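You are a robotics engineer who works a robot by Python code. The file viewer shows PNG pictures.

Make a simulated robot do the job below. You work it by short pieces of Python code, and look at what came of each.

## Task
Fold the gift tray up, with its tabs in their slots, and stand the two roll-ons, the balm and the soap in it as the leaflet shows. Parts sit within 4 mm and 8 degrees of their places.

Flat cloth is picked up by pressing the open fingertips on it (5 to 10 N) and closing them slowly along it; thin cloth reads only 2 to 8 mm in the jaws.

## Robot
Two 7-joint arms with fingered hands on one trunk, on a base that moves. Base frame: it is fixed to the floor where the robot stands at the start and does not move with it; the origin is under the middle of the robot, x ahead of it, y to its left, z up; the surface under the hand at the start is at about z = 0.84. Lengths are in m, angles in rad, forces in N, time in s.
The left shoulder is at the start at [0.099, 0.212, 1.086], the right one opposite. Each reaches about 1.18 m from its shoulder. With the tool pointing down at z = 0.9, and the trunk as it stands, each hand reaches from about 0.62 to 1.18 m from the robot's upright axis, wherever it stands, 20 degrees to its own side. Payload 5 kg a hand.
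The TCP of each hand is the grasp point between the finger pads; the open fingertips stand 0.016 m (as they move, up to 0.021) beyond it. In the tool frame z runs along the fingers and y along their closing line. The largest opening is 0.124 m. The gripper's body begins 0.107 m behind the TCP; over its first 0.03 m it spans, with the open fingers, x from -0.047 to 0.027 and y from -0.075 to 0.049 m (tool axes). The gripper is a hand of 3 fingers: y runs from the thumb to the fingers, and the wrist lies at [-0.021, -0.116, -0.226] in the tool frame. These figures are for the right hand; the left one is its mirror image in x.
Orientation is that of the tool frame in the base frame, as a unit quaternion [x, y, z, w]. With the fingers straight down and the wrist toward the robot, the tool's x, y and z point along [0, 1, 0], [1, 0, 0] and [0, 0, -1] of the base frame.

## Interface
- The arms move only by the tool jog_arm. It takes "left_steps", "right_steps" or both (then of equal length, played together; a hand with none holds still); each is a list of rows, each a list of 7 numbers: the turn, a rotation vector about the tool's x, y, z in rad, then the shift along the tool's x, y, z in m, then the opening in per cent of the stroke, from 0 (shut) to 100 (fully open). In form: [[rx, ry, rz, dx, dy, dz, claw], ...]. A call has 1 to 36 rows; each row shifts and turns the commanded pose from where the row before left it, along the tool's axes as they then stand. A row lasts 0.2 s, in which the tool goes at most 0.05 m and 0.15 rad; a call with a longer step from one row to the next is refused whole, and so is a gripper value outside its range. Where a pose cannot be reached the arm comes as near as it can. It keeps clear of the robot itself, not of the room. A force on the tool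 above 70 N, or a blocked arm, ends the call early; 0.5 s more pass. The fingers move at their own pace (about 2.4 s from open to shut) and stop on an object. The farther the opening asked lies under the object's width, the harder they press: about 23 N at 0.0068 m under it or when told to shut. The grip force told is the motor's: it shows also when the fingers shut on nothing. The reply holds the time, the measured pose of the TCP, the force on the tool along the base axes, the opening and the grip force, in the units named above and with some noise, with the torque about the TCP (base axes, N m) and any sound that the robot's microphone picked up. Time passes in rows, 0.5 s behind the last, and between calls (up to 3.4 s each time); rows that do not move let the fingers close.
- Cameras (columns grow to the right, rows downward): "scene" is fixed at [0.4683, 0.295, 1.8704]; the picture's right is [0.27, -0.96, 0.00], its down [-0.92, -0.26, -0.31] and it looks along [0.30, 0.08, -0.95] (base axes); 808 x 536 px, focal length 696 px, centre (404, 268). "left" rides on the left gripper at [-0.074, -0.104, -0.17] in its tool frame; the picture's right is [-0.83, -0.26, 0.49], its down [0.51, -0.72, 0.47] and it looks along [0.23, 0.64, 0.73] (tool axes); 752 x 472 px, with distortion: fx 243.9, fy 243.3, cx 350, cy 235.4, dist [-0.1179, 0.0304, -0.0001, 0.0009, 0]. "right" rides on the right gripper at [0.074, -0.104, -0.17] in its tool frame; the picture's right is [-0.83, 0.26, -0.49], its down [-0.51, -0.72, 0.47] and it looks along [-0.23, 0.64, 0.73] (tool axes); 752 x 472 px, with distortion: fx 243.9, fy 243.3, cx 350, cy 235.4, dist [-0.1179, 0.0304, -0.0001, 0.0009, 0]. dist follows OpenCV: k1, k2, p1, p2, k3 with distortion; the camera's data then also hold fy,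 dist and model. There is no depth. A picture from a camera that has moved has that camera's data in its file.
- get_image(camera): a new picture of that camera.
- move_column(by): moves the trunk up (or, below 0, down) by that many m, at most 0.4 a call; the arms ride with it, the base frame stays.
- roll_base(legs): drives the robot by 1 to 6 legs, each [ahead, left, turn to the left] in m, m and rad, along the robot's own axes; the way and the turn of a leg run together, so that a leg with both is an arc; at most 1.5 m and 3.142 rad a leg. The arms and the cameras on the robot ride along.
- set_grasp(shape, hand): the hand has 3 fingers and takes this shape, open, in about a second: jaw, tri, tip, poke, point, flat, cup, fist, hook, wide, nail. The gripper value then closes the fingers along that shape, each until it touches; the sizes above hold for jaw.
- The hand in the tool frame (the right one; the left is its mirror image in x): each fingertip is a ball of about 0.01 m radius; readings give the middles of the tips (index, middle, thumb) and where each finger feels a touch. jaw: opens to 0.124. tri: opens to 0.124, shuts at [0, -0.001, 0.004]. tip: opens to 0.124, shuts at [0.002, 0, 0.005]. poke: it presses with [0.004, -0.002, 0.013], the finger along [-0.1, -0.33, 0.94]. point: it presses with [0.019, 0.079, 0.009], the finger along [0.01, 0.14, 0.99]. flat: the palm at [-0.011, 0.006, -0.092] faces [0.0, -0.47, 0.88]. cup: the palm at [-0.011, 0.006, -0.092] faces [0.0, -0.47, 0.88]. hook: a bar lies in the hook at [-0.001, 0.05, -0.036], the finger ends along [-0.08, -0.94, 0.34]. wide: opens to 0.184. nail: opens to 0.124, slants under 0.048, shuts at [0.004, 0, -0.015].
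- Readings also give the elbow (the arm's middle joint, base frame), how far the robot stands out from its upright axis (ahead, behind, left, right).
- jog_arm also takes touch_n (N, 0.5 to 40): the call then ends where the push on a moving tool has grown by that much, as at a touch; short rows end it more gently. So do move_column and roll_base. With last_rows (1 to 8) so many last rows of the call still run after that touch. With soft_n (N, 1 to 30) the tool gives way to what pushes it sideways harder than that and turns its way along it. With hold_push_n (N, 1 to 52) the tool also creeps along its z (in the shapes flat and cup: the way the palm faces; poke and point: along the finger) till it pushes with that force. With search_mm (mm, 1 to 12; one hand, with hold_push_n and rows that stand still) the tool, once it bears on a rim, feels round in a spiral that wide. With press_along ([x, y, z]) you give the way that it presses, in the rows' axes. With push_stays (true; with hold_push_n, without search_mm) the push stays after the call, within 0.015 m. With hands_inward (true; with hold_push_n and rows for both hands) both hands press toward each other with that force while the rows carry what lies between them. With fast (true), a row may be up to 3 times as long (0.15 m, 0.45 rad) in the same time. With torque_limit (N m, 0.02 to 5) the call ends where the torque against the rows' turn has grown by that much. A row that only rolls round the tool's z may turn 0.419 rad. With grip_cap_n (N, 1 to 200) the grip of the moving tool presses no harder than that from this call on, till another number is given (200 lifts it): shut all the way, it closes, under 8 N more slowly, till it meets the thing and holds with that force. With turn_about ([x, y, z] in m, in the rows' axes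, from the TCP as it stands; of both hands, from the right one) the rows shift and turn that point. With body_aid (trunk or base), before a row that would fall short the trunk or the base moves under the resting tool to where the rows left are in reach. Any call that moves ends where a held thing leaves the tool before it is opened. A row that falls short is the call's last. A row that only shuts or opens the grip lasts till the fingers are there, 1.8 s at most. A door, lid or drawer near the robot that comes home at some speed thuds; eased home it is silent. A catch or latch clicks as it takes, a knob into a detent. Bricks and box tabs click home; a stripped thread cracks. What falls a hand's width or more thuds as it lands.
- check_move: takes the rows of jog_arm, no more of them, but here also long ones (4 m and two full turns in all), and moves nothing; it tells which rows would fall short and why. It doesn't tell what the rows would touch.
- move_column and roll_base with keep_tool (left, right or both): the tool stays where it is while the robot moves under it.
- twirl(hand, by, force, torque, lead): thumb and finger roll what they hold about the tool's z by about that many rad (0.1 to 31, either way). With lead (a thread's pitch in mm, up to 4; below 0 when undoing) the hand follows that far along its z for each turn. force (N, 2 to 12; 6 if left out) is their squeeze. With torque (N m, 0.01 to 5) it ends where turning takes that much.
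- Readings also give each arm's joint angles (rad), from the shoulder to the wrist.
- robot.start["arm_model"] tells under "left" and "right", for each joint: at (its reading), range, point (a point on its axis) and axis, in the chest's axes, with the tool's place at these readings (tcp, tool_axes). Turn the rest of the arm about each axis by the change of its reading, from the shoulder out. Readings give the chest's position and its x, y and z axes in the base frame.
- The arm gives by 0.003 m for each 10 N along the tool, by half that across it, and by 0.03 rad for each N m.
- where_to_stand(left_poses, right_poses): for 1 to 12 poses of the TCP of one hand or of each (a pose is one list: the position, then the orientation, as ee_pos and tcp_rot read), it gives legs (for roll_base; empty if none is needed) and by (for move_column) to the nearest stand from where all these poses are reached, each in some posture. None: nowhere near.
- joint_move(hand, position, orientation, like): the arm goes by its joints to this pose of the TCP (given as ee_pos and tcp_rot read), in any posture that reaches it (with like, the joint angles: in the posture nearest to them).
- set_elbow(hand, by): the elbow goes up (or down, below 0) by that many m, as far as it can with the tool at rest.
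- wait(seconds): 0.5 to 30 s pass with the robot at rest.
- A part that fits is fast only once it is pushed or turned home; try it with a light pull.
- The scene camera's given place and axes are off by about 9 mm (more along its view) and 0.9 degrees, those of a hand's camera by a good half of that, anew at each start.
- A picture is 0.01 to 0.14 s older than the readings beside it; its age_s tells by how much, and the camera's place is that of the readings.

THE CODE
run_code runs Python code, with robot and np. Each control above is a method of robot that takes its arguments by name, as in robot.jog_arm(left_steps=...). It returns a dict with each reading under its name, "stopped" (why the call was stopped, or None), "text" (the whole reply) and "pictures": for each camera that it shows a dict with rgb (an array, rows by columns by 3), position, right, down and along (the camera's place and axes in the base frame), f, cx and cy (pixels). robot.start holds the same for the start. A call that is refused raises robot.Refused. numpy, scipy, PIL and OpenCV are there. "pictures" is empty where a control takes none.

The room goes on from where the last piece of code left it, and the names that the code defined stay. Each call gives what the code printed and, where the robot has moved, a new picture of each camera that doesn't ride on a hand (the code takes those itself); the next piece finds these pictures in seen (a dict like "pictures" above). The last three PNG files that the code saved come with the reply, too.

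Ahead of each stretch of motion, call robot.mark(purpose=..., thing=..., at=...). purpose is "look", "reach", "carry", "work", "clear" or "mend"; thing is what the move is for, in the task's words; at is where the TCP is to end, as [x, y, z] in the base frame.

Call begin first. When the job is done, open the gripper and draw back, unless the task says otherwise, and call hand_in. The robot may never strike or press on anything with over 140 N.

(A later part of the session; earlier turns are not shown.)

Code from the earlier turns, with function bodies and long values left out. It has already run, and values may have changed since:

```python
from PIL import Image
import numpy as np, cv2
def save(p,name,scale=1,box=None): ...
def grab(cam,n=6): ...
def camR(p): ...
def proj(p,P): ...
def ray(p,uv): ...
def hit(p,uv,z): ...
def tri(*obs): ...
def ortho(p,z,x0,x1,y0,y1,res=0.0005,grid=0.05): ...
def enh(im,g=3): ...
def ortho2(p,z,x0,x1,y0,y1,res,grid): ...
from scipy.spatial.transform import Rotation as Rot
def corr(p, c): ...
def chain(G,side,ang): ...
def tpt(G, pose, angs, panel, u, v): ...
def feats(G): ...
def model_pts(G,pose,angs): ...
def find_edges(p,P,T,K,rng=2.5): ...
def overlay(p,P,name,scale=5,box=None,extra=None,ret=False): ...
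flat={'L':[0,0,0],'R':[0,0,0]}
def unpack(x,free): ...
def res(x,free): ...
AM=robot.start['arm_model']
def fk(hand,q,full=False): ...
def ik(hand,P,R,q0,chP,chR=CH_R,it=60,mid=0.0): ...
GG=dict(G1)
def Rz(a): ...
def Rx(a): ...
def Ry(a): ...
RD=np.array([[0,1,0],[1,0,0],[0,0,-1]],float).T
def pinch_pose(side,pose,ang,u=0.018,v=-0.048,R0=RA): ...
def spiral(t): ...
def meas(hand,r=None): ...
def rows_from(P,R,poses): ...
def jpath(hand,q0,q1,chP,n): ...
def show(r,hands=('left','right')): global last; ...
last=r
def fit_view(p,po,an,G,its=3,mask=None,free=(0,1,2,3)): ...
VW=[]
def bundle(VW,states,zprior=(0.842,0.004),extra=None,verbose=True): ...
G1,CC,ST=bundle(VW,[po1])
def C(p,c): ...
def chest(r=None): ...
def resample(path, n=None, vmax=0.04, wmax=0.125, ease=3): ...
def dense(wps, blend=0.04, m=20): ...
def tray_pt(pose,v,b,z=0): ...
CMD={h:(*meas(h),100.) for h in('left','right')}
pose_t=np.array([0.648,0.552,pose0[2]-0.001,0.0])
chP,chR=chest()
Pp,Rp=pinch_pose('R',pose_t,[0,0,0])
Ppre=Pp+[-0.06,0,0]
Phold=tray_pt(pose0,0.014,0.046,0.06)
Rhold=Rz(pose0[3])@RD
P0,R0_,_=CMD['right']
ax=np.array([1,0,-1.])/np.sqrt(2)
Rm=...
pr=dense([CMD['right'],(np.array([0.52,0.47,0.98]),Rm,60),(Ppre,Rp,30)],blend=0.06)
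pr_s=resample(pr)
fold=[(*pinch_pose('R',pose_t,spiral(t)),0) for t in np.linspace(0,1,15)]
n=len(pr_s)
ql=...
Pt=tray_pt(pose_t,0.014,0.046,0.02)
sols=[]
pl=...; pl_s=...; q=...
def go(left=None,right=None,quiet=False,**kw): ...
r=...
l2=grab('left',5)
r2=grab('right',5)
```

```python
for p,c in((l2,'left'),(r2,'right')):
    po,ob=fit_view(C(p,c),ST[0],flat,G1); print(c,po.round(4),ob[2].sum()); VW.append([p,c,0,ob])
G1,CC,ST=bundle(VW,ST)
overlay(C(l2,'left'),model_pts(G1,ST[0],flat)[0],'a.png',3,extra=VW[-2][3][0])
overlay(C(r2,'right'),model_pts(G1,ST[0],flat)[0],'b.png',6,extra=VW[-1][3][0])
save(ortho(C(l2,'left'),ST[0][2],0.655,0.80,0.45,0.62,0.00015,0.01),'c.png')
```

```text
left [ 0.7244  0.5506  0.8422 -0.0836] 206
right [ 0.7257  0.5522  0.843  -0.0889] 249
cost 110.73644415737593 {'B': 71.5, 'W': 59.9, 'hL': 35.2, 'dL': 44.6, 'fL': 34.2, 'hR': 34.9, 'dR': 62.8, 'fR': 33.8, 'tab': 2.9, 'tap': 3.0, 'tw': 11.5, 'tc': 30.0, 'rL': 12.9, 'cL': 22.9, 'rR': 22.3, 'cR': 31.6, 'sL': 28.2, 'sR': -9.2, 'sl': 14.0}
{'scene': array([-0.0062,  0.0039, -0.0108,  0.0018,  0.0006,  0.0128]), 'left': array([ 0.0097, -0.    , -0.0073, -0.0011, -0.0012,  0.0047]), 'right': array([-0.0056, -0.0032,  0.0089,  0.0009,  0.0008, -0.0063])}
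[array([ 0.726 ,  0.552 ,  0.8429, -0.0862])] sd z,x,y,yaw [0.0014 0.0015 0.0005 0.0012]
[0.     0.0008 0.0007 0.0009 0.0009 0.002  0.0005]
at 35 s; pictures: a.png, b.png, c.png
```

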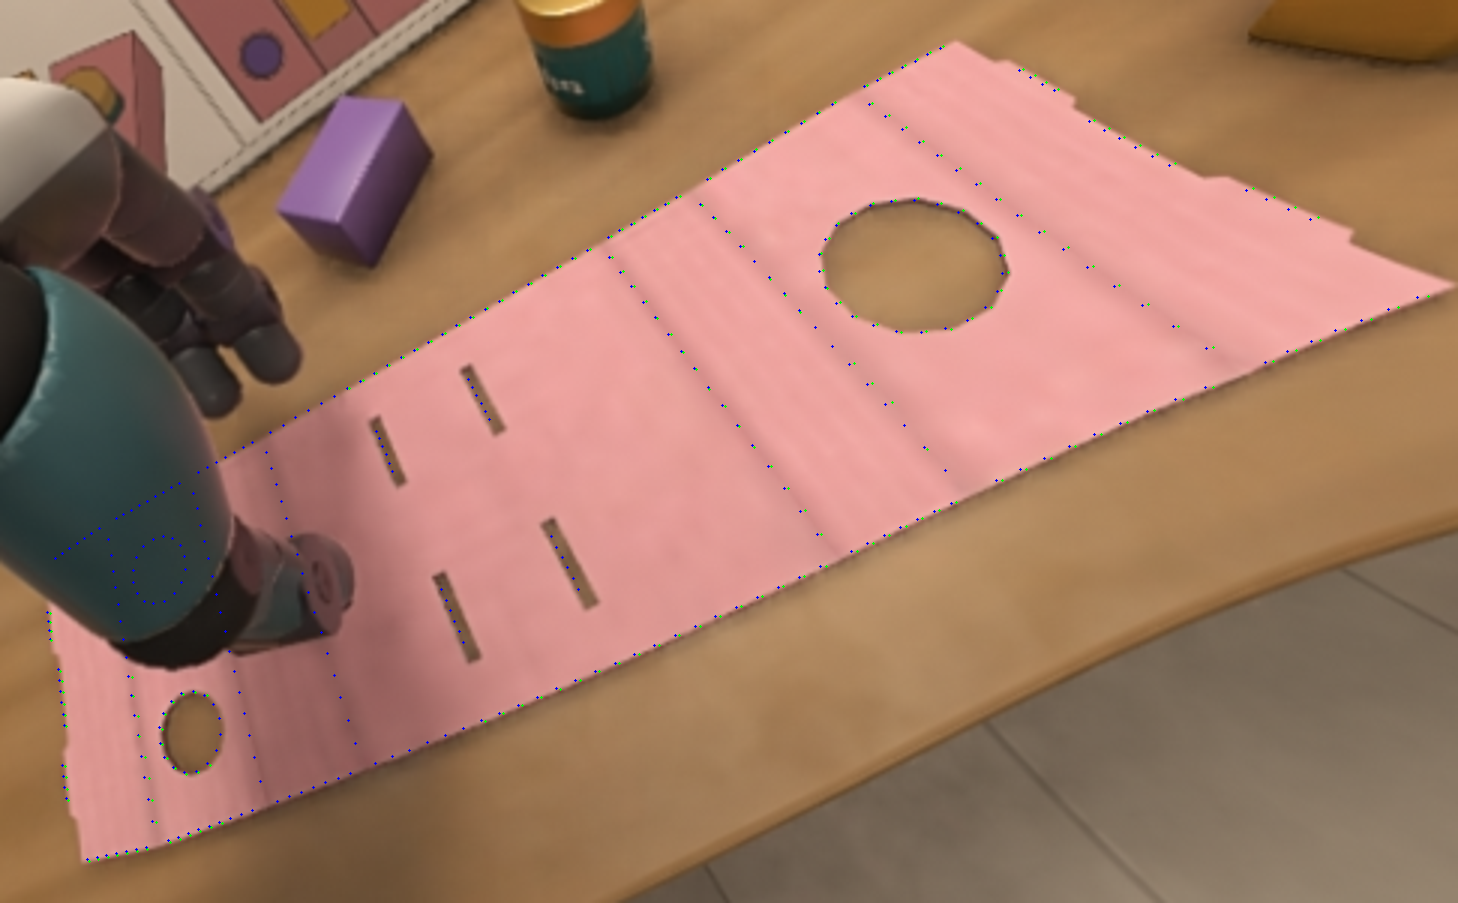

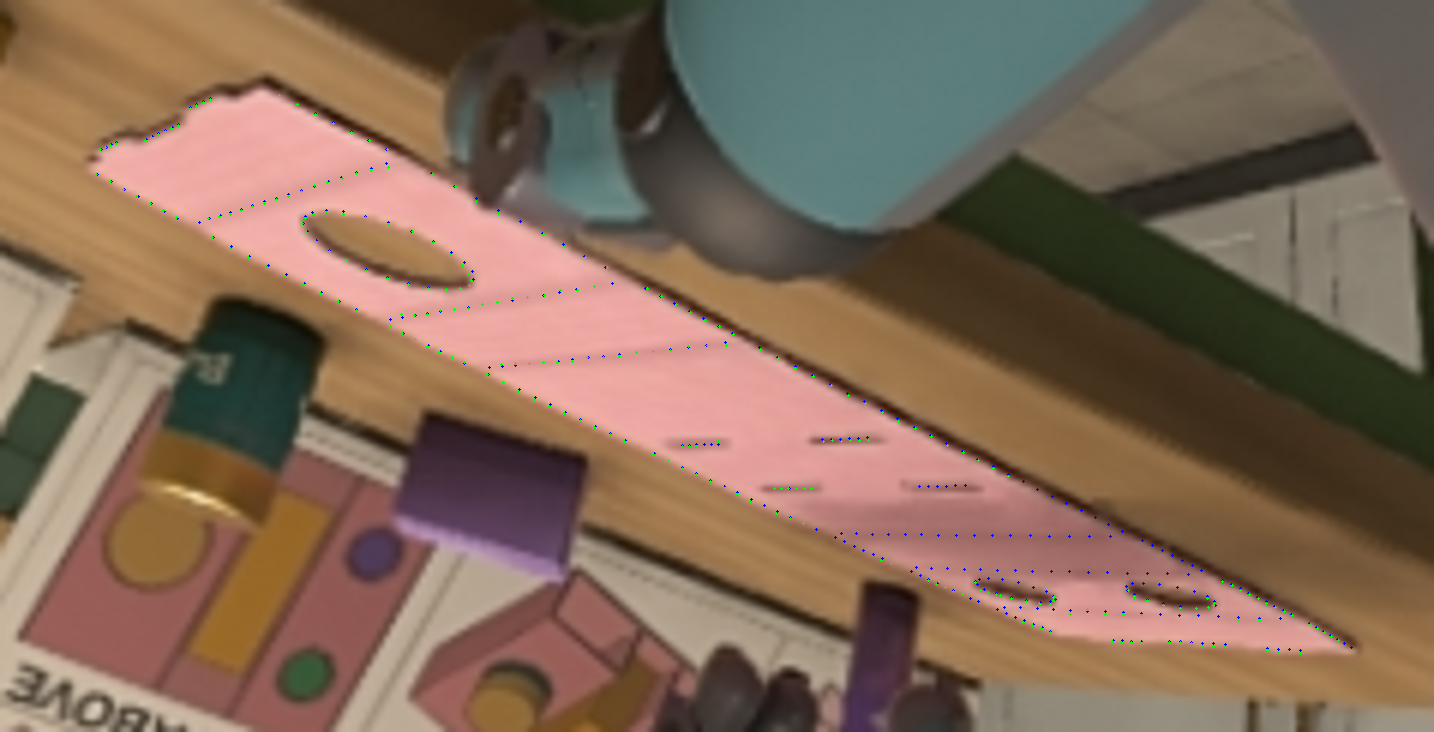

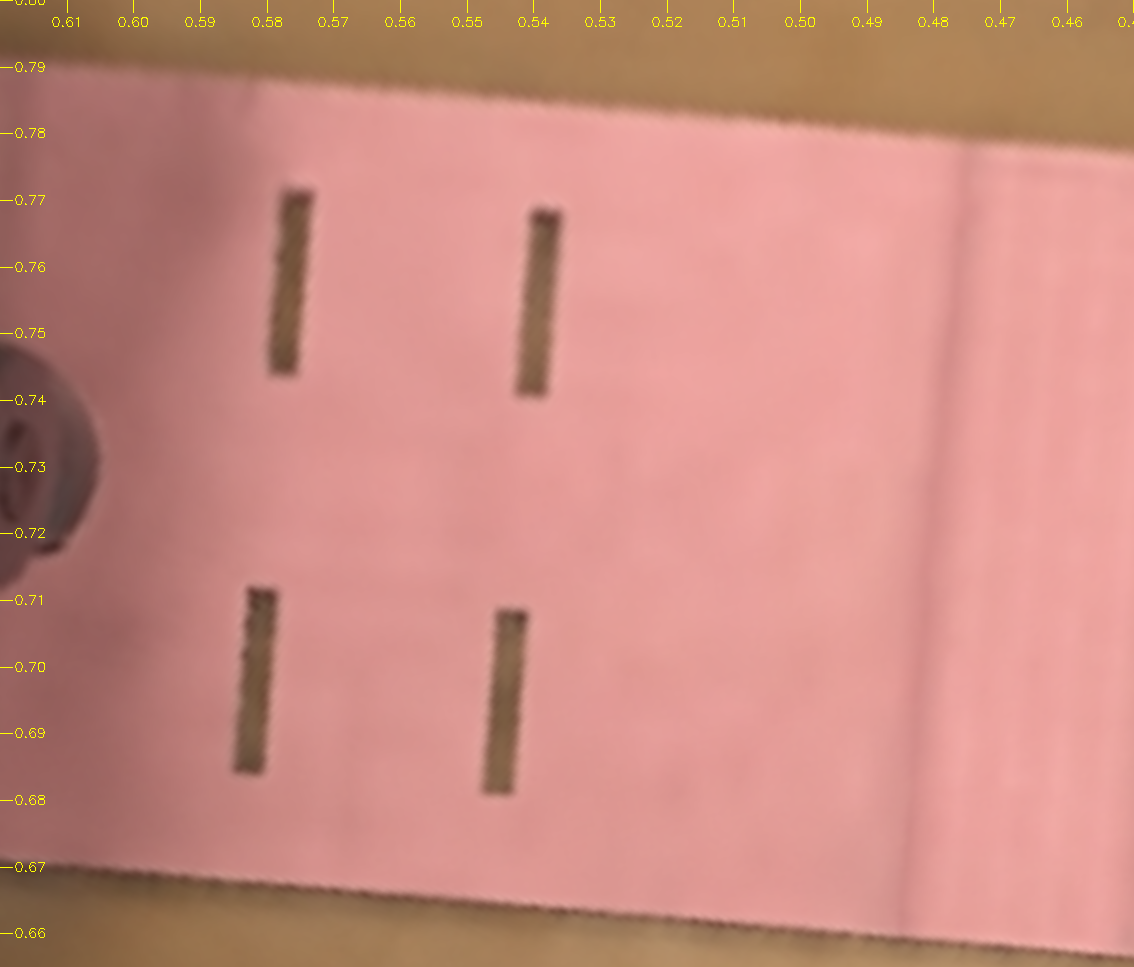

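```python
robot.mark(purpose='reach',thing='gift tray',at=[Phold[0],Phold[1],0.858])
zs=[0.897,0.892,0.887,0.882,0.877,0.872,0.868,0.865,0.863,0.861,0.860,0.859,0.858,0.857,0.856,0.855,0.854,0.853,0.852]
r=go(left=[(np.array([Phold[0],Phold[1],z]),Rhold,40) for z in zs],touch_n=4)
print(r['text'])
```

```text
t 38.7 stopped: stopped in row 16 (left hand): the force on the tool changed by as much as was asked; the commanded pose now lies on the row's line, as far along as the tool got
left pos [0.7448, 0.5955, 0.8596] rot [0.737, 0.676, 0.0, 0.001] F [-0.4, -0.1, 0.4] T [0.0, 0.03, 0.02] open 0.0505 grip 0.0
   tips [[-0.0083, 0.0342, 0.0043], [0.0147, 0.0346, 0.0047], [-0.0001, -0.036, 0.0048]] q [1.908, 0.436, -1.105, 1.422, 0.798, -1.381, 0.764]
  > left_touch: [-, -, [-0.0044, -0.0413, 0.0156]]
  > left joints allow a turn about the tool's z of: [1.92, -2.094]
  > stopped in row 16 (left hand): the force on the tool changed by as much as was asked; the commanded pose now lies on the row's line, as far along as the tool got
left off by mm [ 0.3 -0.9  7.6] deg [-0.08 -0.08 -0.03]
t: 38.7
left_ee_pos: [0.7448, 0.5955, 0.8596]
left_tcp_rot: [0.737, 0.676, 0.0, 0.001]
left_force: [-0.4, -0.1, 0.4]
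left_wrist_torque: [0.0, 0.03, 0.02]
left_opening: 0.0505
left_grasp_force: 0.0
left_shape: jaw
left_fingertips: [[-0.0083, 0.0342, 0.0043], [0.0147, 0.0346, 0.0047], [-0.0001, -0.036, 0.0048]]
left_touch: [-, -, [-0.0044, -0.0413, 0.0156]]
left_joint angles: [1.908, 0.436, -1.105, 1.422, 0.798, -1.381, 0.764]
left_elbow: [0.3317, 0.9321, 0.9732]
right_ee_pos: [0.5345, 0.3641, 0.8404]
right_tcp_rot: [0.503, -0.499, 0.5, -0.499]
right_force: [0.6, 0.2, 0.1]
right_wrist_torque: [0.02, 0.04, 0.0]
right_opening: 0.0364
right_grasp_force: 0.1
right_shape: tip
right_fingertips: [[0.0014, 0.0278, 0.0047], [-0.0126, -0.004, -0.0568], [-0.0005, -0.0296, 0.0045]]
right_joint angles: [0.799, -0.208, -0.019, 2.325, -0.166, -1.562, 3.012]
right_elbow: [0.0141, 0.4324, 0.6299]
left joints allow a turn about the tool's z of: [1.92, -2.094]
trunk travel left (down, up): [-0.275, 0.288]
robot x, y, heading: [-0.1982, 0.547, 0.004]
stands out: [1.026, 0.297, 0.48, 0.29]
chest position: [-0.1166, 0.5466, 1.0983]
chest axes: [[0.8076, 0.0033, -0.5897], [-0.004, 1.0, 0.0], [0.5897, 0.0024, 0.8076]]
stopped in row 16 (left hand): the force on the tool changed by as much as was asked; the commanded pose now lies on the row's line, as far along as the tool got
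at 39 s; pictures: scene
```

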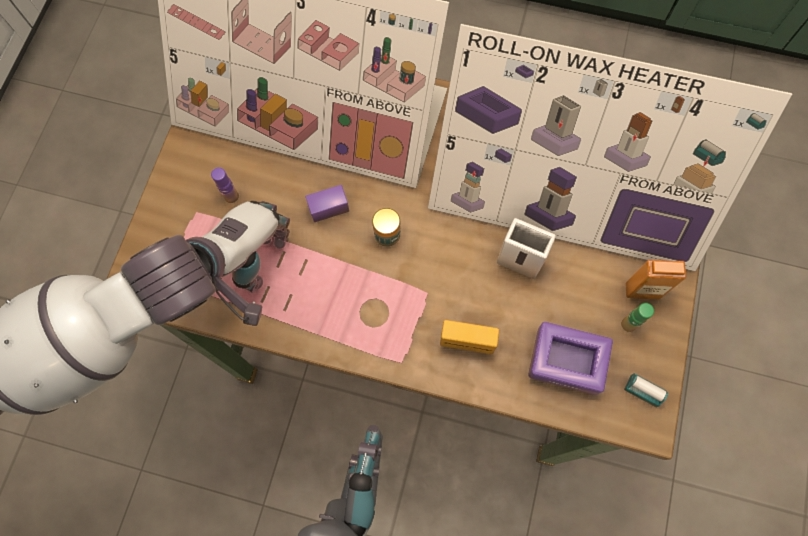

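```python
def sync(hand,claw=None):
    P,R=meas(hand); CMD[hand]=(P,CMD[hand][1],CMD[hand][2] if claw is None else claw)
sync('left')
P,R,_=CMD['left']
loc=Rz(-ST[0][3])@(P-ST[0][:3]); print(loc)
pose_t=np.array([0.648,0.552,0.843,0.0])
Pe=tray_pt(pose_t,loc[0],loc[1]); Pe[2]=P[2]; Re=Rz(-ST[0][3])@R
path=[CMD['left']]*6+resample(dense([CMD['left'],(Pe,Re,40)]),vmax=0.006)+[(Pe,Re,40)]*2
print(len(path))
robot.mark(purpose='work',thing='gift tray',at=Pe.tolist())
r=go(left=path,hold_push_n=10,push_stays=True)
s3=grab('scene',4); l3=grab('left',4); r3=grab('right',4)
save(l3,'a.png',2); save(r3,'b.png',2)
```

```text
[0.01499098 0.04498137 0.01671415]
24
t 43.7 stopped: None
left pos [0.6642, 0.5981, 0.8584] rot [0.707, 0.707, 0.001, 0.002] F [3.8, 0.6, 9.5] T [-0.08, 0.1, 0.0] open 0.0473 grip 0.4
   tips [[-0.0081, 0.0345, 0.0047], [0.0147, 0.0346, 0.0047], [-0.0005, -0.0306, 0.0029]] q [1.845, 0.513, -1.086, 1.691, 0.731, -1.539, 0.967]
  > left_mean force: [3.4, 0.28, 10.16]
  > left_touch: [[-0.0131, 0.036, 0.0158], -, [-0.0052, -0.0343, 0.0155]]
  > right_mean force: [0.62, -0.01, -0.21]
  > left joints allow a turn about the tool's z of: [3.491, -2.269]
left off by mm [ 1.2  1.1 -1.2] deg [-0.08 -0.24 -0.02]
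at 44 s; pictures: scene, a.png, b.png
```

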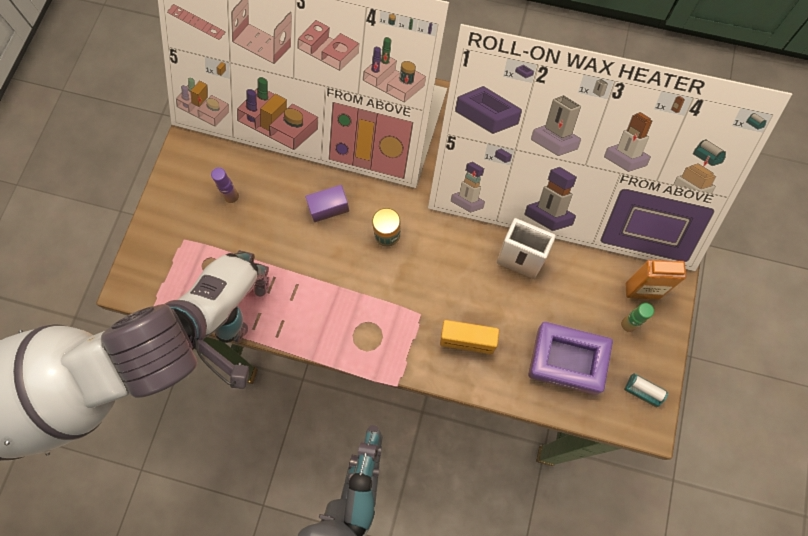

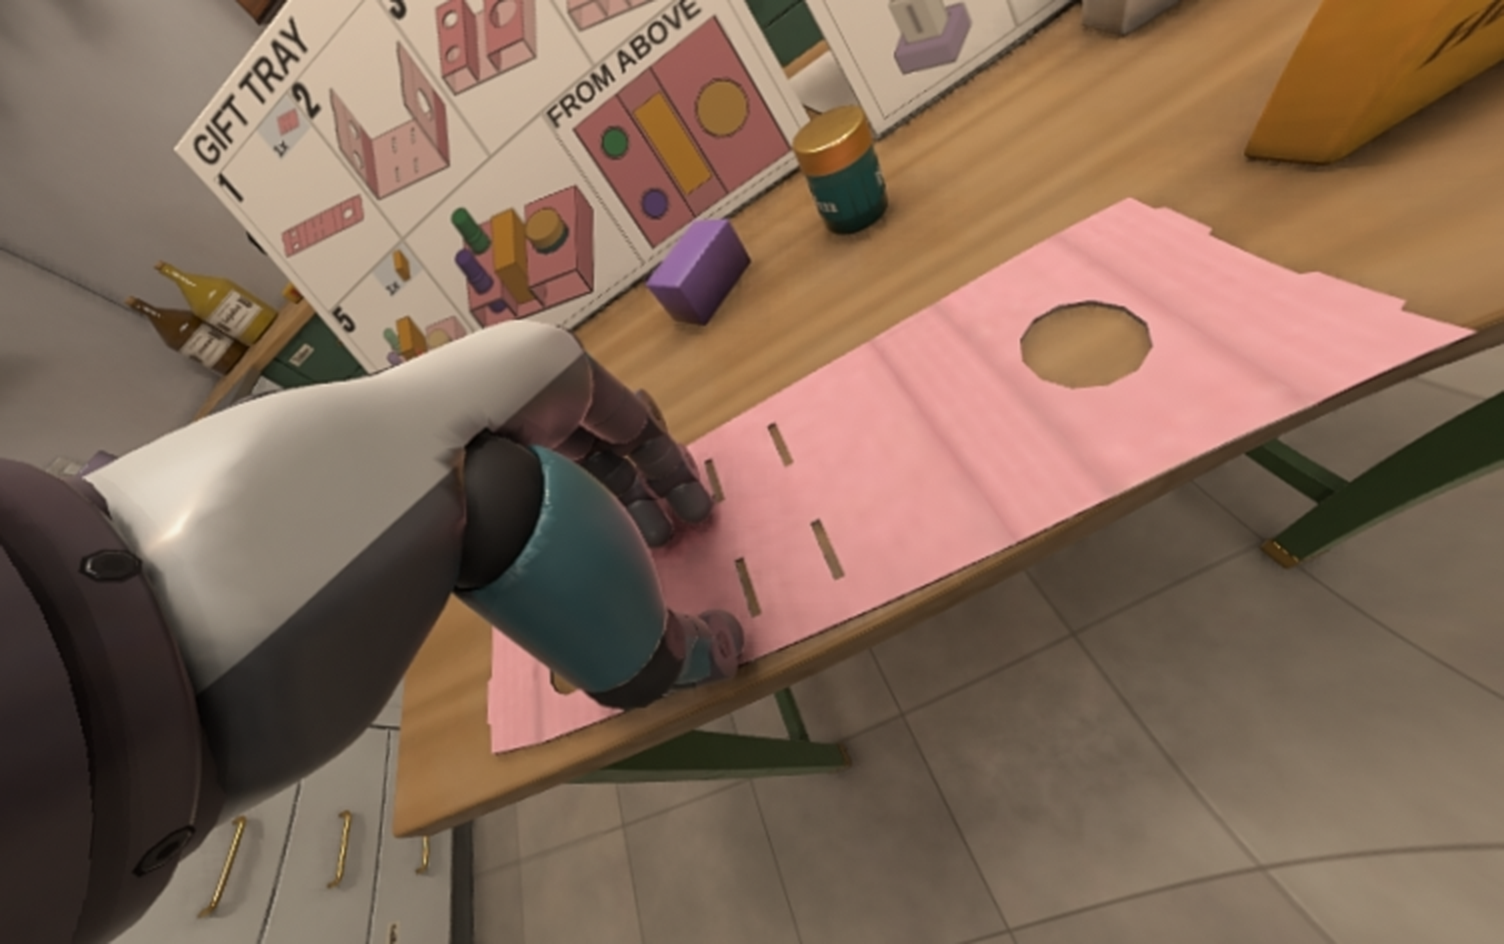

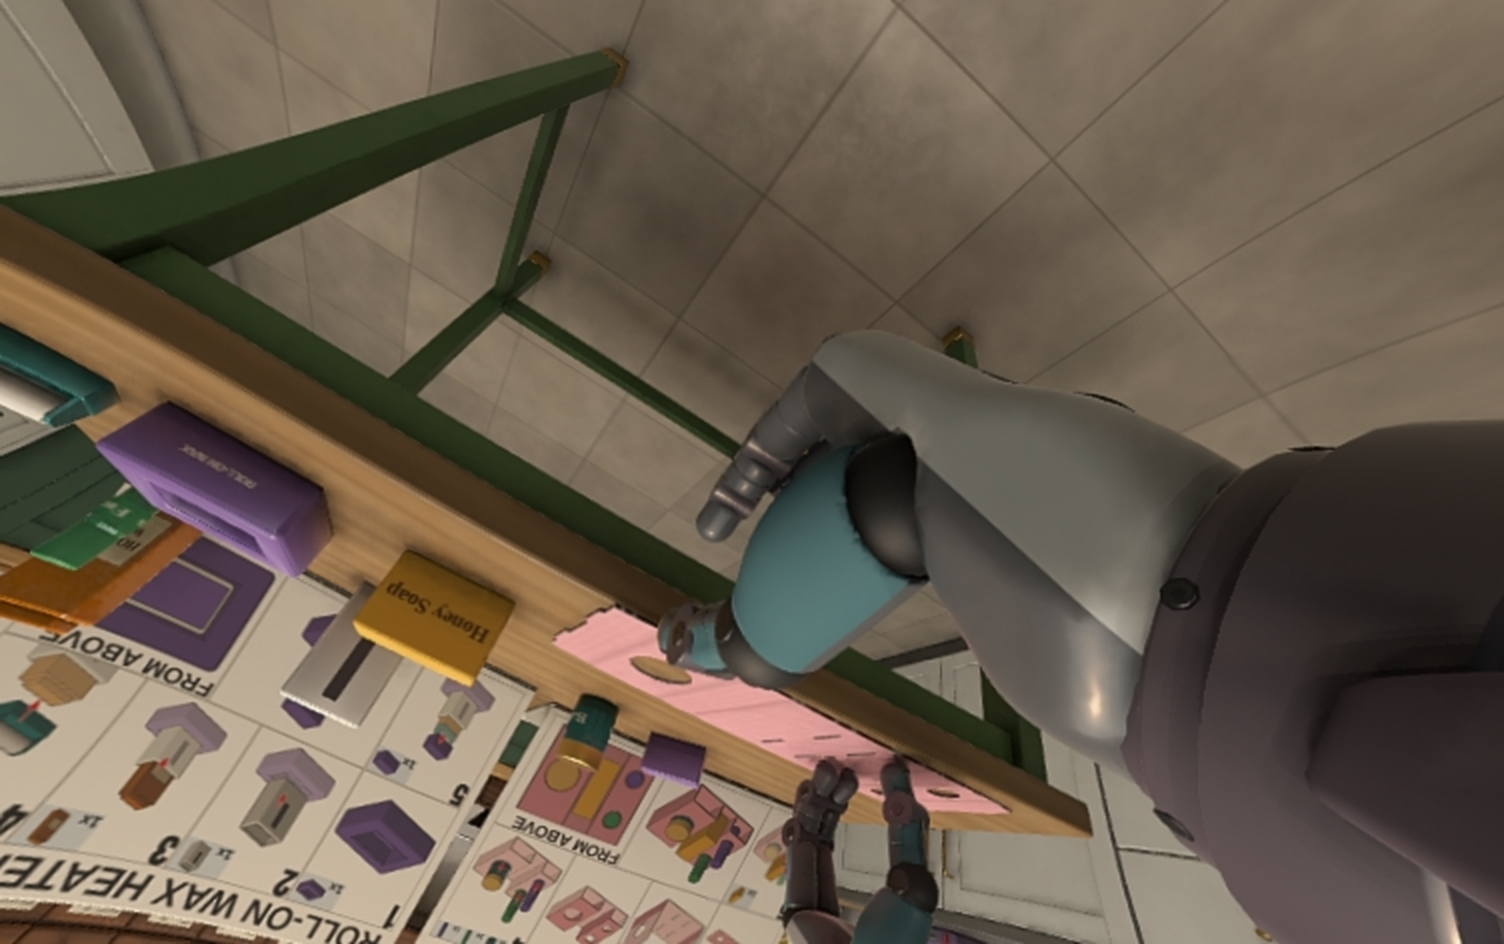

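```python
po=np.array([0.684,0.552,0.843,-0.045])
for p,c in((s3,'scene'),(l3,'left'),(r3,'right')):
    po,ob=fit_view(C(p,c),po,flat,G1,its=5,free=(0,1,3)); print(c,po.round(4),ob[2].sum())
    if c=='scene': pos3=po.copy()
overlay(C(s3,'scene'),model_pts(G1,pos3,flat)[0],'a.png',4)
save(Image.fromarray(r3['rgb']).rotate(180+27,center=(430,390),resample=Image.BICUBIC).__array__(),'b.png',8,(360,300,520,430))
save(l3,'c.png',8,(270,170,400,370))
```

```text
scene [ 0.6837  0.5518  0.843  -0.0522] 220
left [ 0.6832  0.5539  0.843  -0.0534] 191
right [ 0.684   0.5519  0.843  -0.0512] 212
Traceback (most recent call last):
  File "code18", line 7, in <module>
    save(Image.fromarray(r3['rgb']).rotate(180+27,center=(430,390),resample=Image.BICUBIC).__array__(),'b.png',8,(360,300,520,430))
         ^^^^^^^^^^^^^^^^^^^^^^^^^^^^^^^^^^^^^^^^^^^^^^^^^^^^^^^^^^^^^^^^^^^^^^^^^^^^^^^^^^^^^^^^^^^
AttributeError: 'Image' object has no attribute '__array__'
at 44 s; pictures: a.png
```

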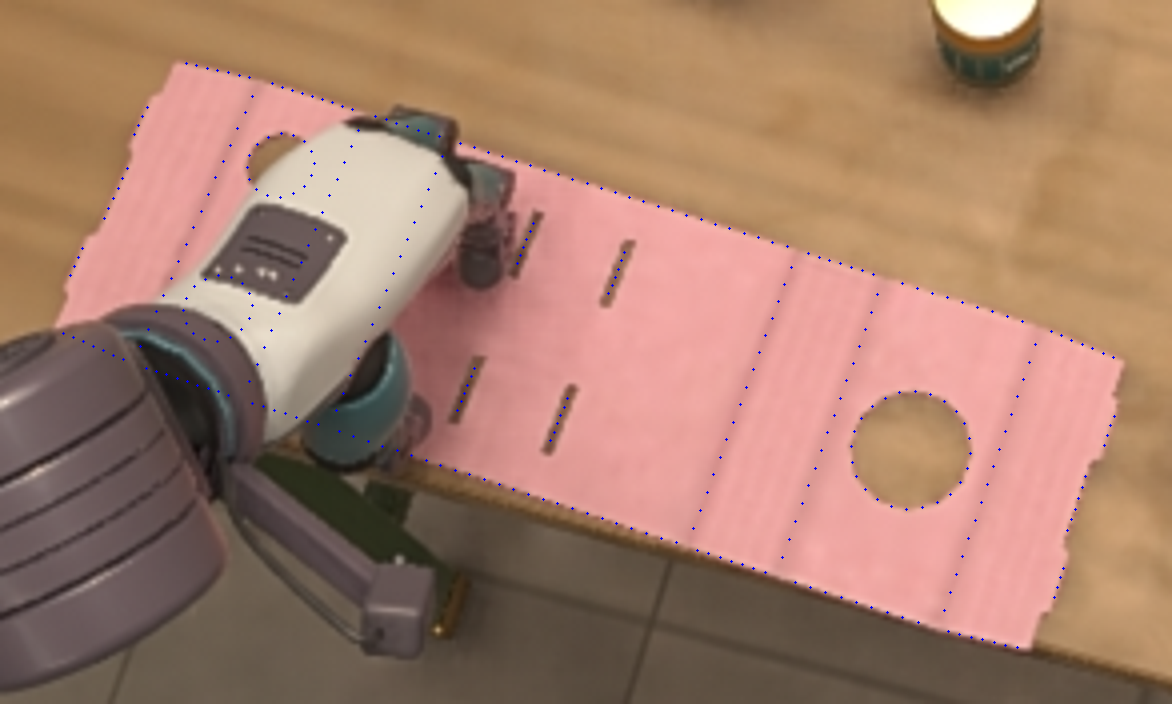

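```python
def tips_world(hand,r=None):
    r=r or last; P,R=meas(hand,r); return np.array(r[hand+'_fingertips'])@R.T+P
def ball_outline(p,c,rad=0.01,n=40):
    d=c-p['position']; d/=np.linalg.norm(d); a=np.cross(d,[0.3,0.2,0.9]); a/=np.linalg.norm(a); b=np.cross(d,a)
    t=np.linspace(0,2*np.pi,n,endpoint=False); return c+rad*(np.cos(t)[:,None]*a+np.sin(t)[:,None]*b)
def bright(p,g=0.6):
    q=dict(p); q['rgb']=(255*(p['rgb']/255.)**g).astype(np.uint8); return q
ims=[]
for p,c,h,idx in((l3,'left','left',[0,1]),(r3,'right','right',[0]),(r3,'right','left',[0,1,2]),(s3,'scene','right',[0,2]),(s3,'scene','left',[0]),(r2,'right','right',[0])):
    q=bright(C(p,c)); T=tips_world(h)[idx]; P=np.vstack([ball_outline(q,t) for t in T]); m=proj(q,T).mean(0).astype(int)
    ims.append(overlay(q,P,None,8,(m[0]-32,m[1]-32,m[0]+32,m[1]+32),ret=True))
save(np.vstack([np.hstack(ims[:3]),np.hstack(ims[3:])]),'a.png')
```

```text
at 44 s; pictures: a.png
```

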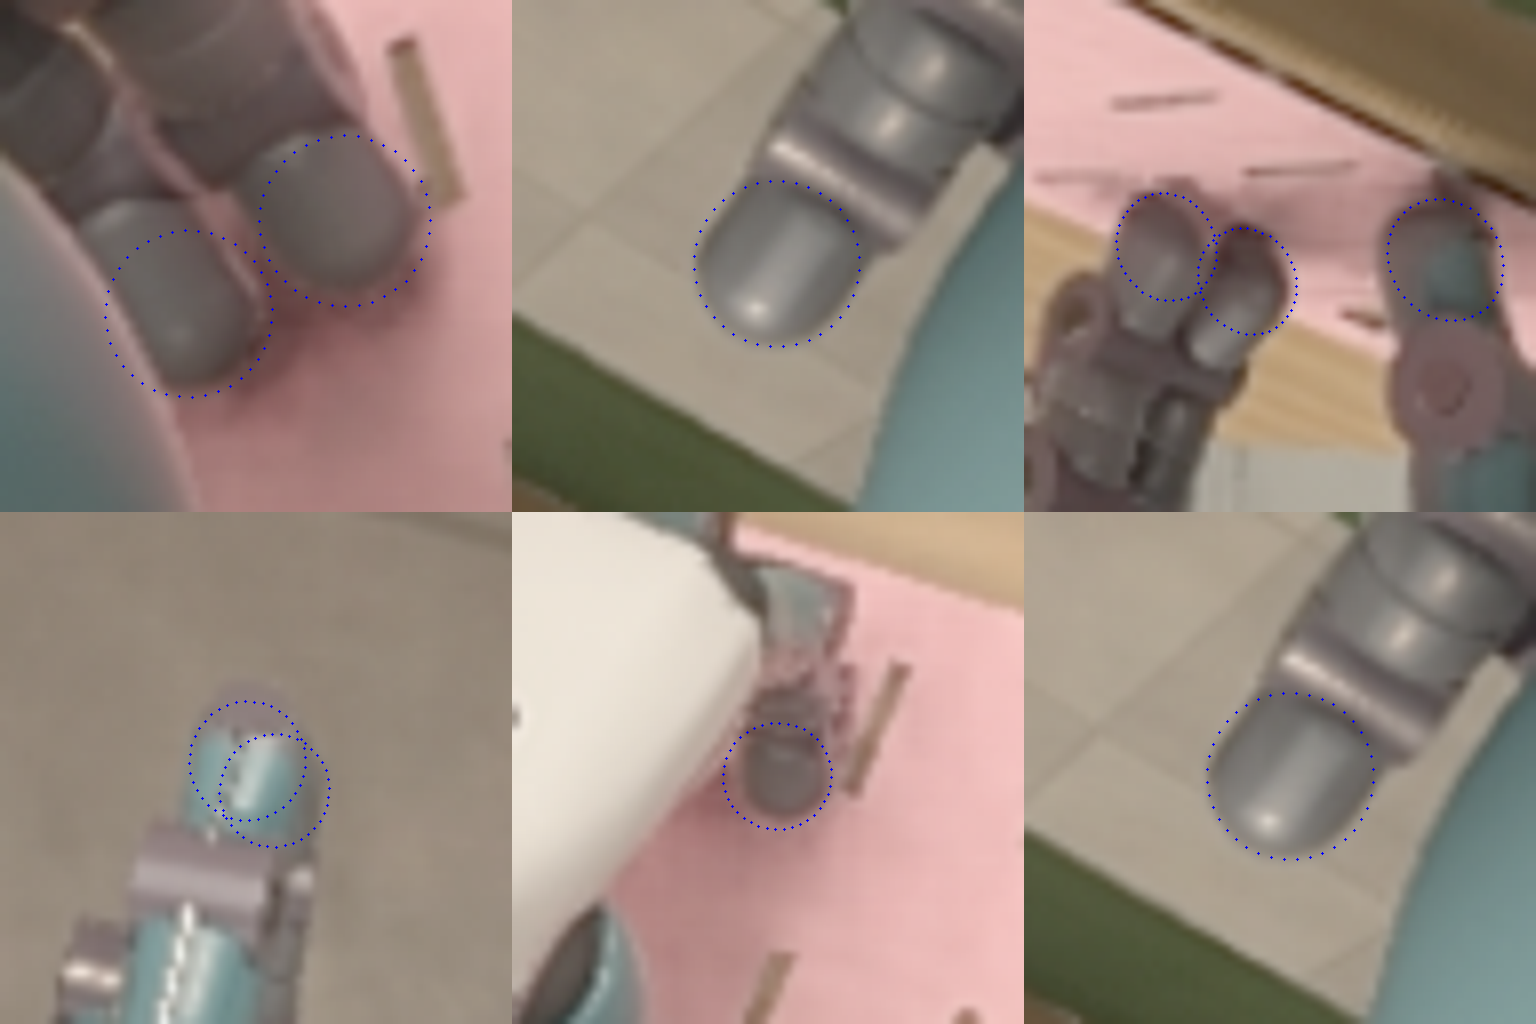

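```python
pose3=np.array([0.6837,0.552,0.8435,-0.052])
sync('left'); P,R,_=CMD['left']
Rh=Rz(pose3[3])@Ry(np.radians(1.6))@RD
Ph=tray_pt(pose3,0.0645,0.046,0.006)-Rh@np.array([0,0.036,0.0158]); print(Ph)
robot.mark(purpose='mend',thing='gift tray',at=Ph.tolist())
path=resample(dense([CMD['left'],(P+[0,0,0.016],R,40),(Ph+[0,0,0.009],Rh,40),(Ph+[0,0,0.003],Rh,40)],blend=0.008),vmax=0.012,ease=2)
r=go(left=path)
l4=grab('left',3)
q=bright(C(l4,'left'))
overlay(q,model_pts(G1,pose3,flat)[0],'a.png',5,(250,180,500,400))
```

```text
[0.71500698 0.59643283 0.86629902]
t 45.6 stopped: None
left pos [0.7142, 0.5945, 0.8642] rot [0.727, 0.687, -0.011, -0.009] F [0.3, -0.2, -0.7] T [0.01, 0.0, 0.0] open 0.0502 grip 0.1
   tips [[-0.0078, 0.035, 0.0046], [0.015, 0.0347, 0.0046], [0.0, -0.0356, 0.0042]] q [1.88, 0.45, -1.066, 1.506, 0.782, -1.475, 0.815]
  > left joints allow a turn about the tool's z of: [2.269, -2.269]
left off by mm [-0.8 -1.9 -5.1] deg [-0.21  0.03 -0.26]
at 46 s; pictures: scene, a.png
```

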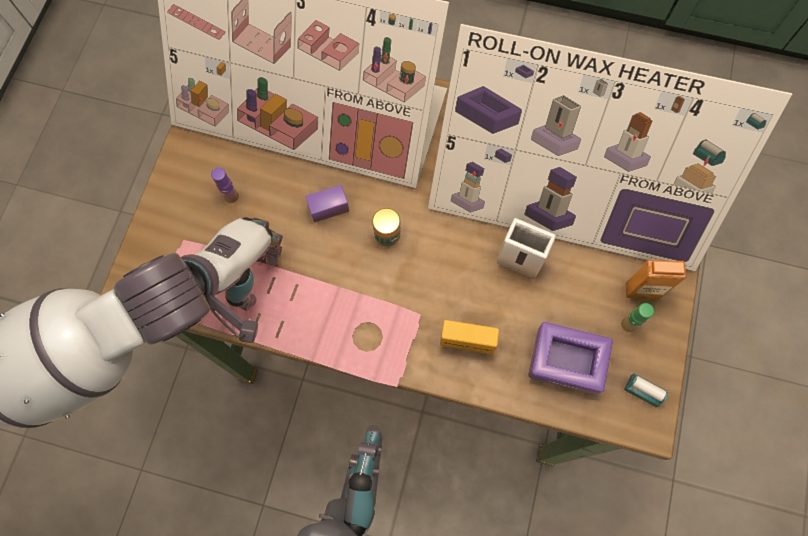

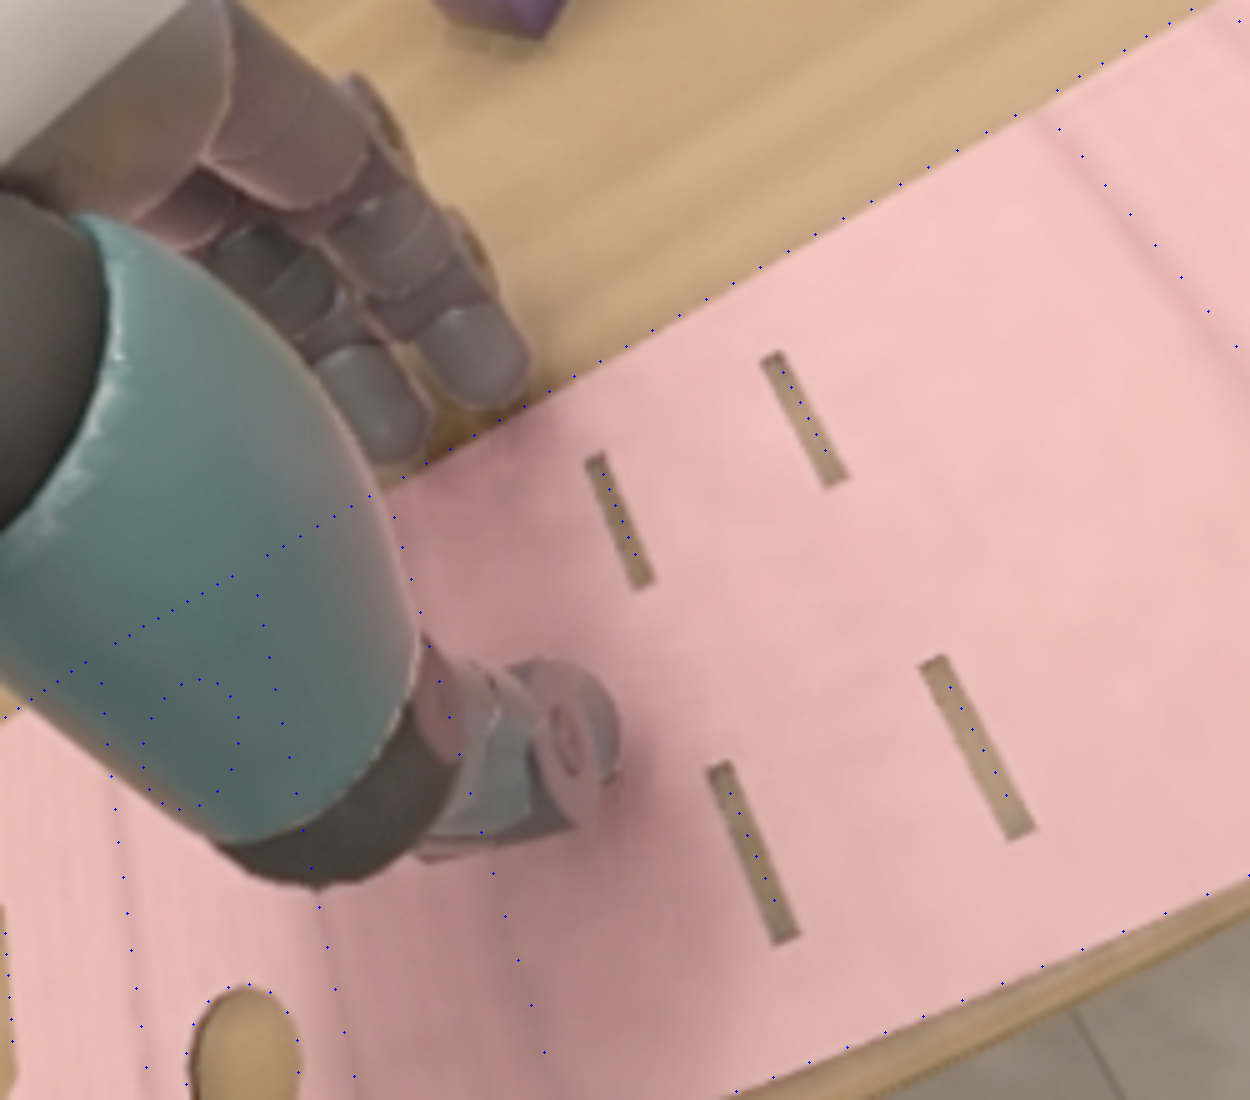

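```python
sync('left'); P,R,_=CMD['left']
Re=Rz(-pose3[3])@R
Pe=tray_pt(pose_t,0.0610,0.044,0)-Re@np.array([0,0.036,0.0158])
Pd=P-[0,0,0.005]; Pe[2]=Pd[2]; print(P,Pe)
path=[(P-[0,0,0.003],R,40)]+[(Pd,R,40)]*5+resample(dense([(Pd,R,40),(Pe,Re,40)]),vmax=0.005)+[(Pe,Re,40)]*2
robot.mark(purpose='work',thing='gift tray',at=Pe.tolist())
r=go(left=path,hold_push_n=8,push_stays=True)
s5=grab('scene',4); l5=grab('left',4); r5=grab('right',4)
po=pose_t.copy(); po[2]=0.8435
for p,c in((s5,'scene'),(l5,'left'),(r5,'right')):
    po,ob=fit_view(C(p,c),po,flat,G1,its=6,free=(0,1,3)); print(c,po.round(4),ob[2].sum())
    if c=='scene': pos5=po.copy()
overlay(C(s5,'scene'),model_pts(G1,pos5,flat)[0],'a.png',4)
save(l5,'b.png',2)
```

```text
[0.7142 0.5945 0.8642] [0.6734552 0.596     0.8592   ]
t 49.9 stopped: None
left pos [0.6737, 0.5962, 0.8587] rot [0.707, 0.707, -0.011, -0.012] F [2.1, 0.4, 8.4] T [0.03, 0.14, 0.04] open 0.0507 grip 0.0
   tips [[-0.0078, 0.035, 0.0046], [0.0159, 0.0351, 0.0052], [0.0004, -0.0366, 0.0043]] q [1.841, 0.483, -1.056, 1.634, 0.747, -1.559, 0.923]
  > left_mean force: [2.44, -0.2, 8.33]
  > left_touch: [-, [0.0171, 0.0332, 0.0138], [-0.0051, -0.0421, 0.0162]]
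  > right_mean force: [-0.1, -0.09, 0.13]
  > left joints allow a turn about the tool's z of: [2.793, -2.443]
left off by mm [ 0.2  0.2 -0.5] deg [ 0.08  0.26 -0.  ]
scene [0.6483 0.5519 0.8435 0.0097] 184
left [0.6487 0.5536 0.8435 0.0103] 157
right [0.6471 0.5515 0.8435 0.0087] 192
at 50 s; pictures: scene, a.png, b.png
```

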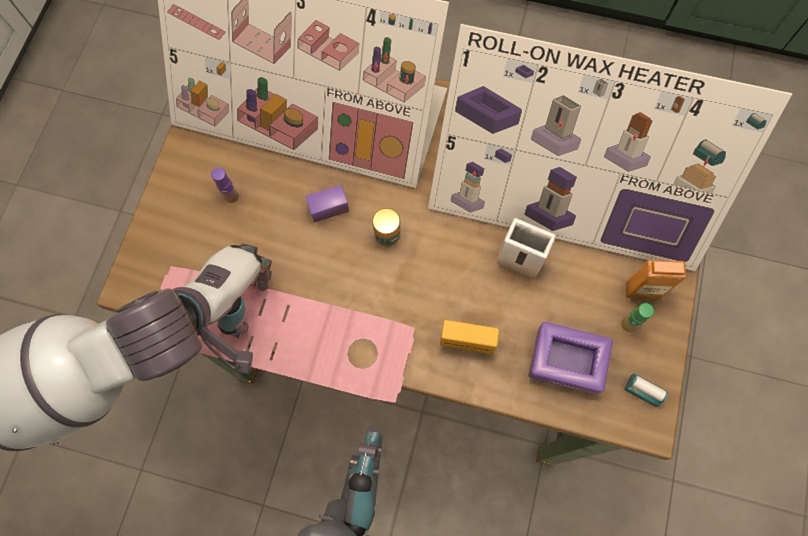

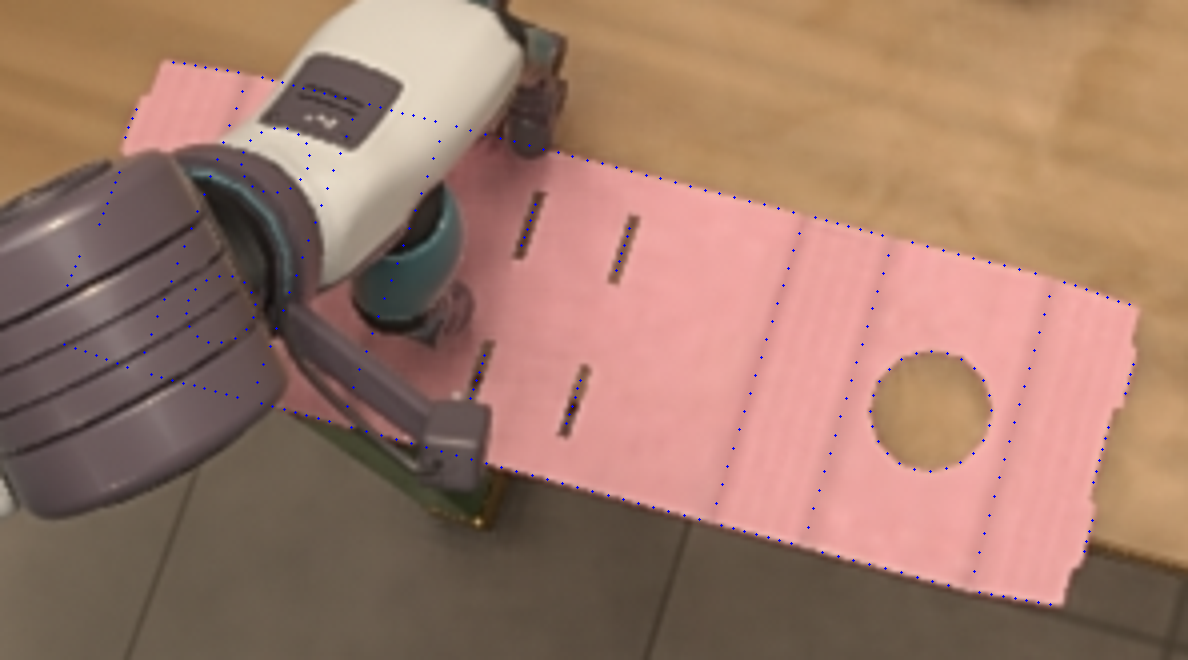

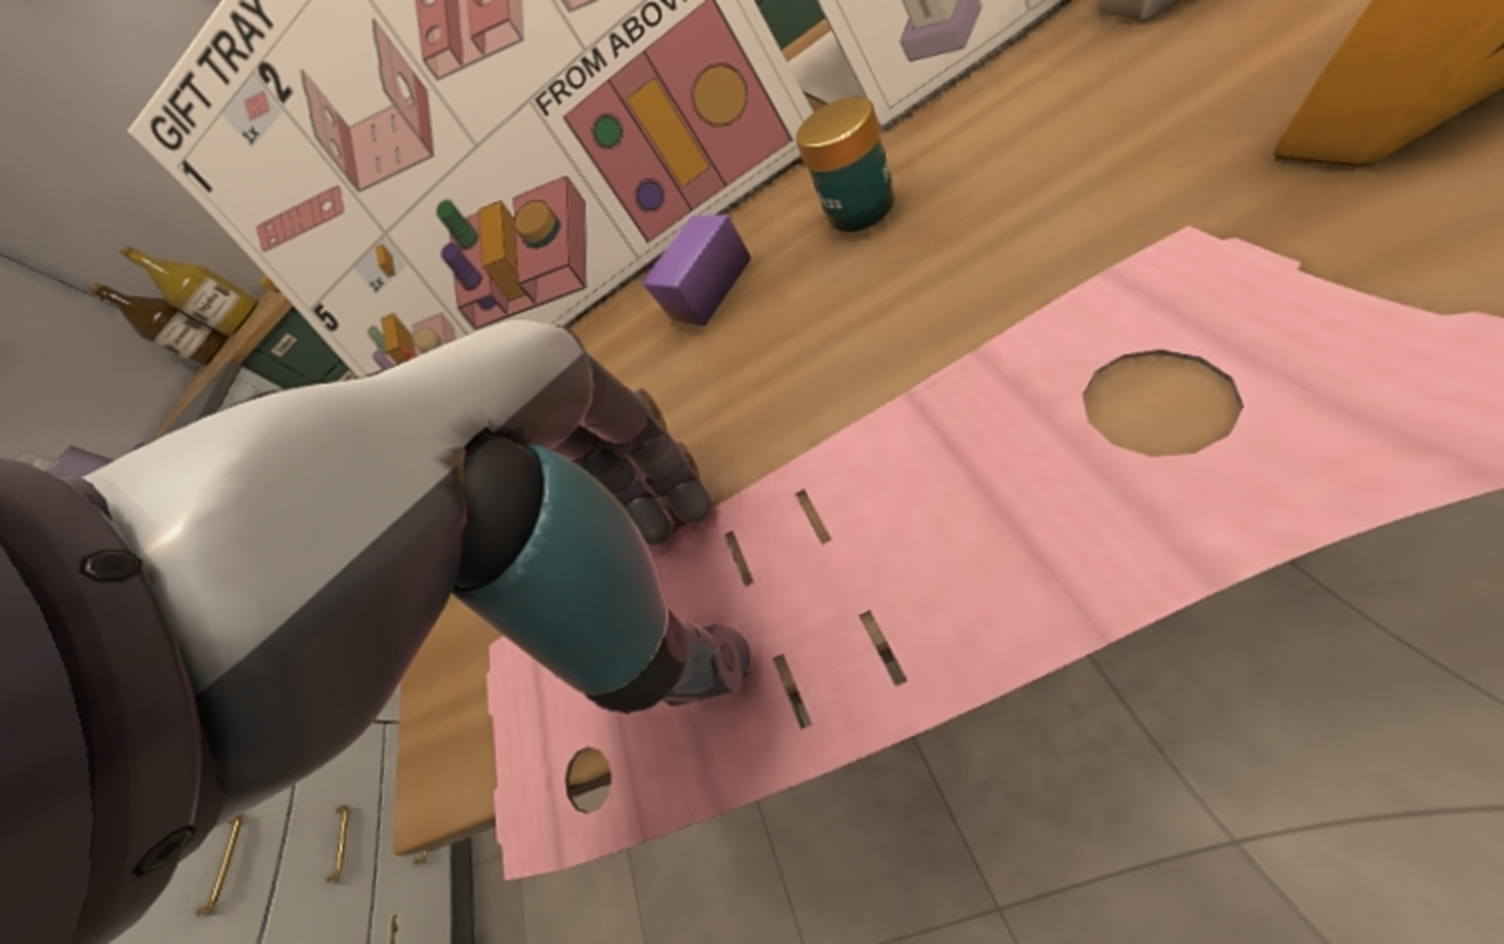

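```python
robot.mark(purpose='work',thing='gift tray',at=last['left_ee_pos'])
r=show(robot.jog_arm(left_steps=[[0,0,0,0,0,0,40]]*5,hold_push_n=14,push_stays=True),['left'])
GG.update(B=.0715,sL=.0280,sR=-.0094,hL=.0358,hR=.0358,dL=.0435,dR=.0621,fL=.0340,fR=.0340)
poseF=np.array([0.6480,0.5520,0.8433,0.0095])
U,V=0.0185,-0.0487
Pp,Rp=pinch_pose('R',poseF,[0,0,0],U,V); Pp=Pp+[0,0,0.0006]; print(Pp)
def avgpose(hand,n=1):
    return meas(hand)
CMD['right']=(np.array([0.5346,0.3641,0.8403]),CMD['right'][1],30)
robot.mark(purpose='reach',thing='gift tray',at=Pp.tolist())
r=go(right=resample(dense([CMD['right'],(Pp,Rp,16)]),vmax=0.012))
s6=grab('scene',4); r6=grab('right',4); l6=grab('left',4)
po=poseF.copy(); po[2]=0.844
for p,c in((s6,'scene'),(l6,'left'),(r6,'right')):
    po,ob=fit_view(C(p,c),po,flat,G1,its=3,free=(0,1,3)); print(c,po.round(4),ob[2].sum())
q=bright(C(r6,'right')); T=tips_world('right')
overlay(q,np.vstack([model_pts(G1,po,flat)[0],ball_outline(q,T[0],.0087),ball_outline(q,T[2])]),'a.png',6,(270,220,470,400))
save(s6,'b.png',7,(330,330,450,460))
```

```text
t 51.4 stopped: None
left pos [0.6733, 0.5961, 0.8584] rot [0.708, 0.706, -0.01, -0.009] F [2.4, -0.2, 14.2] T [0.03, 0.23, -0.09] open 0.0516 grip 0.1
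   tips [[-0.0078, 0.035, 0.0046], [0.016, 0.036, 0.0056], [0.0002, -0.0364, 0.0028]] q [1.838, 0.485, -1.056, 1.637, 0.744, -1.553, 0.922]
  > left_mean force: [2.04, 0.09, 12.59]
  > left_touch: [-, [0.0182, 0.0333, 0.0146], [-0.0053, -0.042, 0.0162]]
  > right_mean force: [0.09, -0.06, -0.22]
  > left joints allow a turn about the tool's z of: [2.793, -2.443]
[0.59608745 0.36359834 0.8439    ]
t 54.3 stopped: None
right pos [0.5953, 0.364, 0.8447] rot [0.504, -0.496, 0.498, -0.502] F [0.3, 0.0, -0.4] T [-0.04, 0.01, 0.04] open 0.0173 grip 0.0
   tips [[0.0021, 0.0204, 0.0061], [-0.0126, -0.004, -0.0568], [-0.0001, -0.0211, 0.0046]] q [0.909, -0.204, 0.016, 2.18, -0.15, -1.524, 3.005]
  > left_touch: [-, [0.0171, 0.0323, 0.0149], [-0.005, -0.0398, 0.0156]]
  > right joints allow a turn about the tool's z of: [0.349, -6.283]
right off by mm [-0.8  0.4  0.8] deg [-0.23 -0.    0.14]
scene [0.6481 0.5517 0.844  0.0124] 180
left [0.649  0.553  0.844  0.0105] 168
right [0.6458 0.55   0.844  0.0118] 164
at 54 s; pictures: scene, a.png, b.png
```

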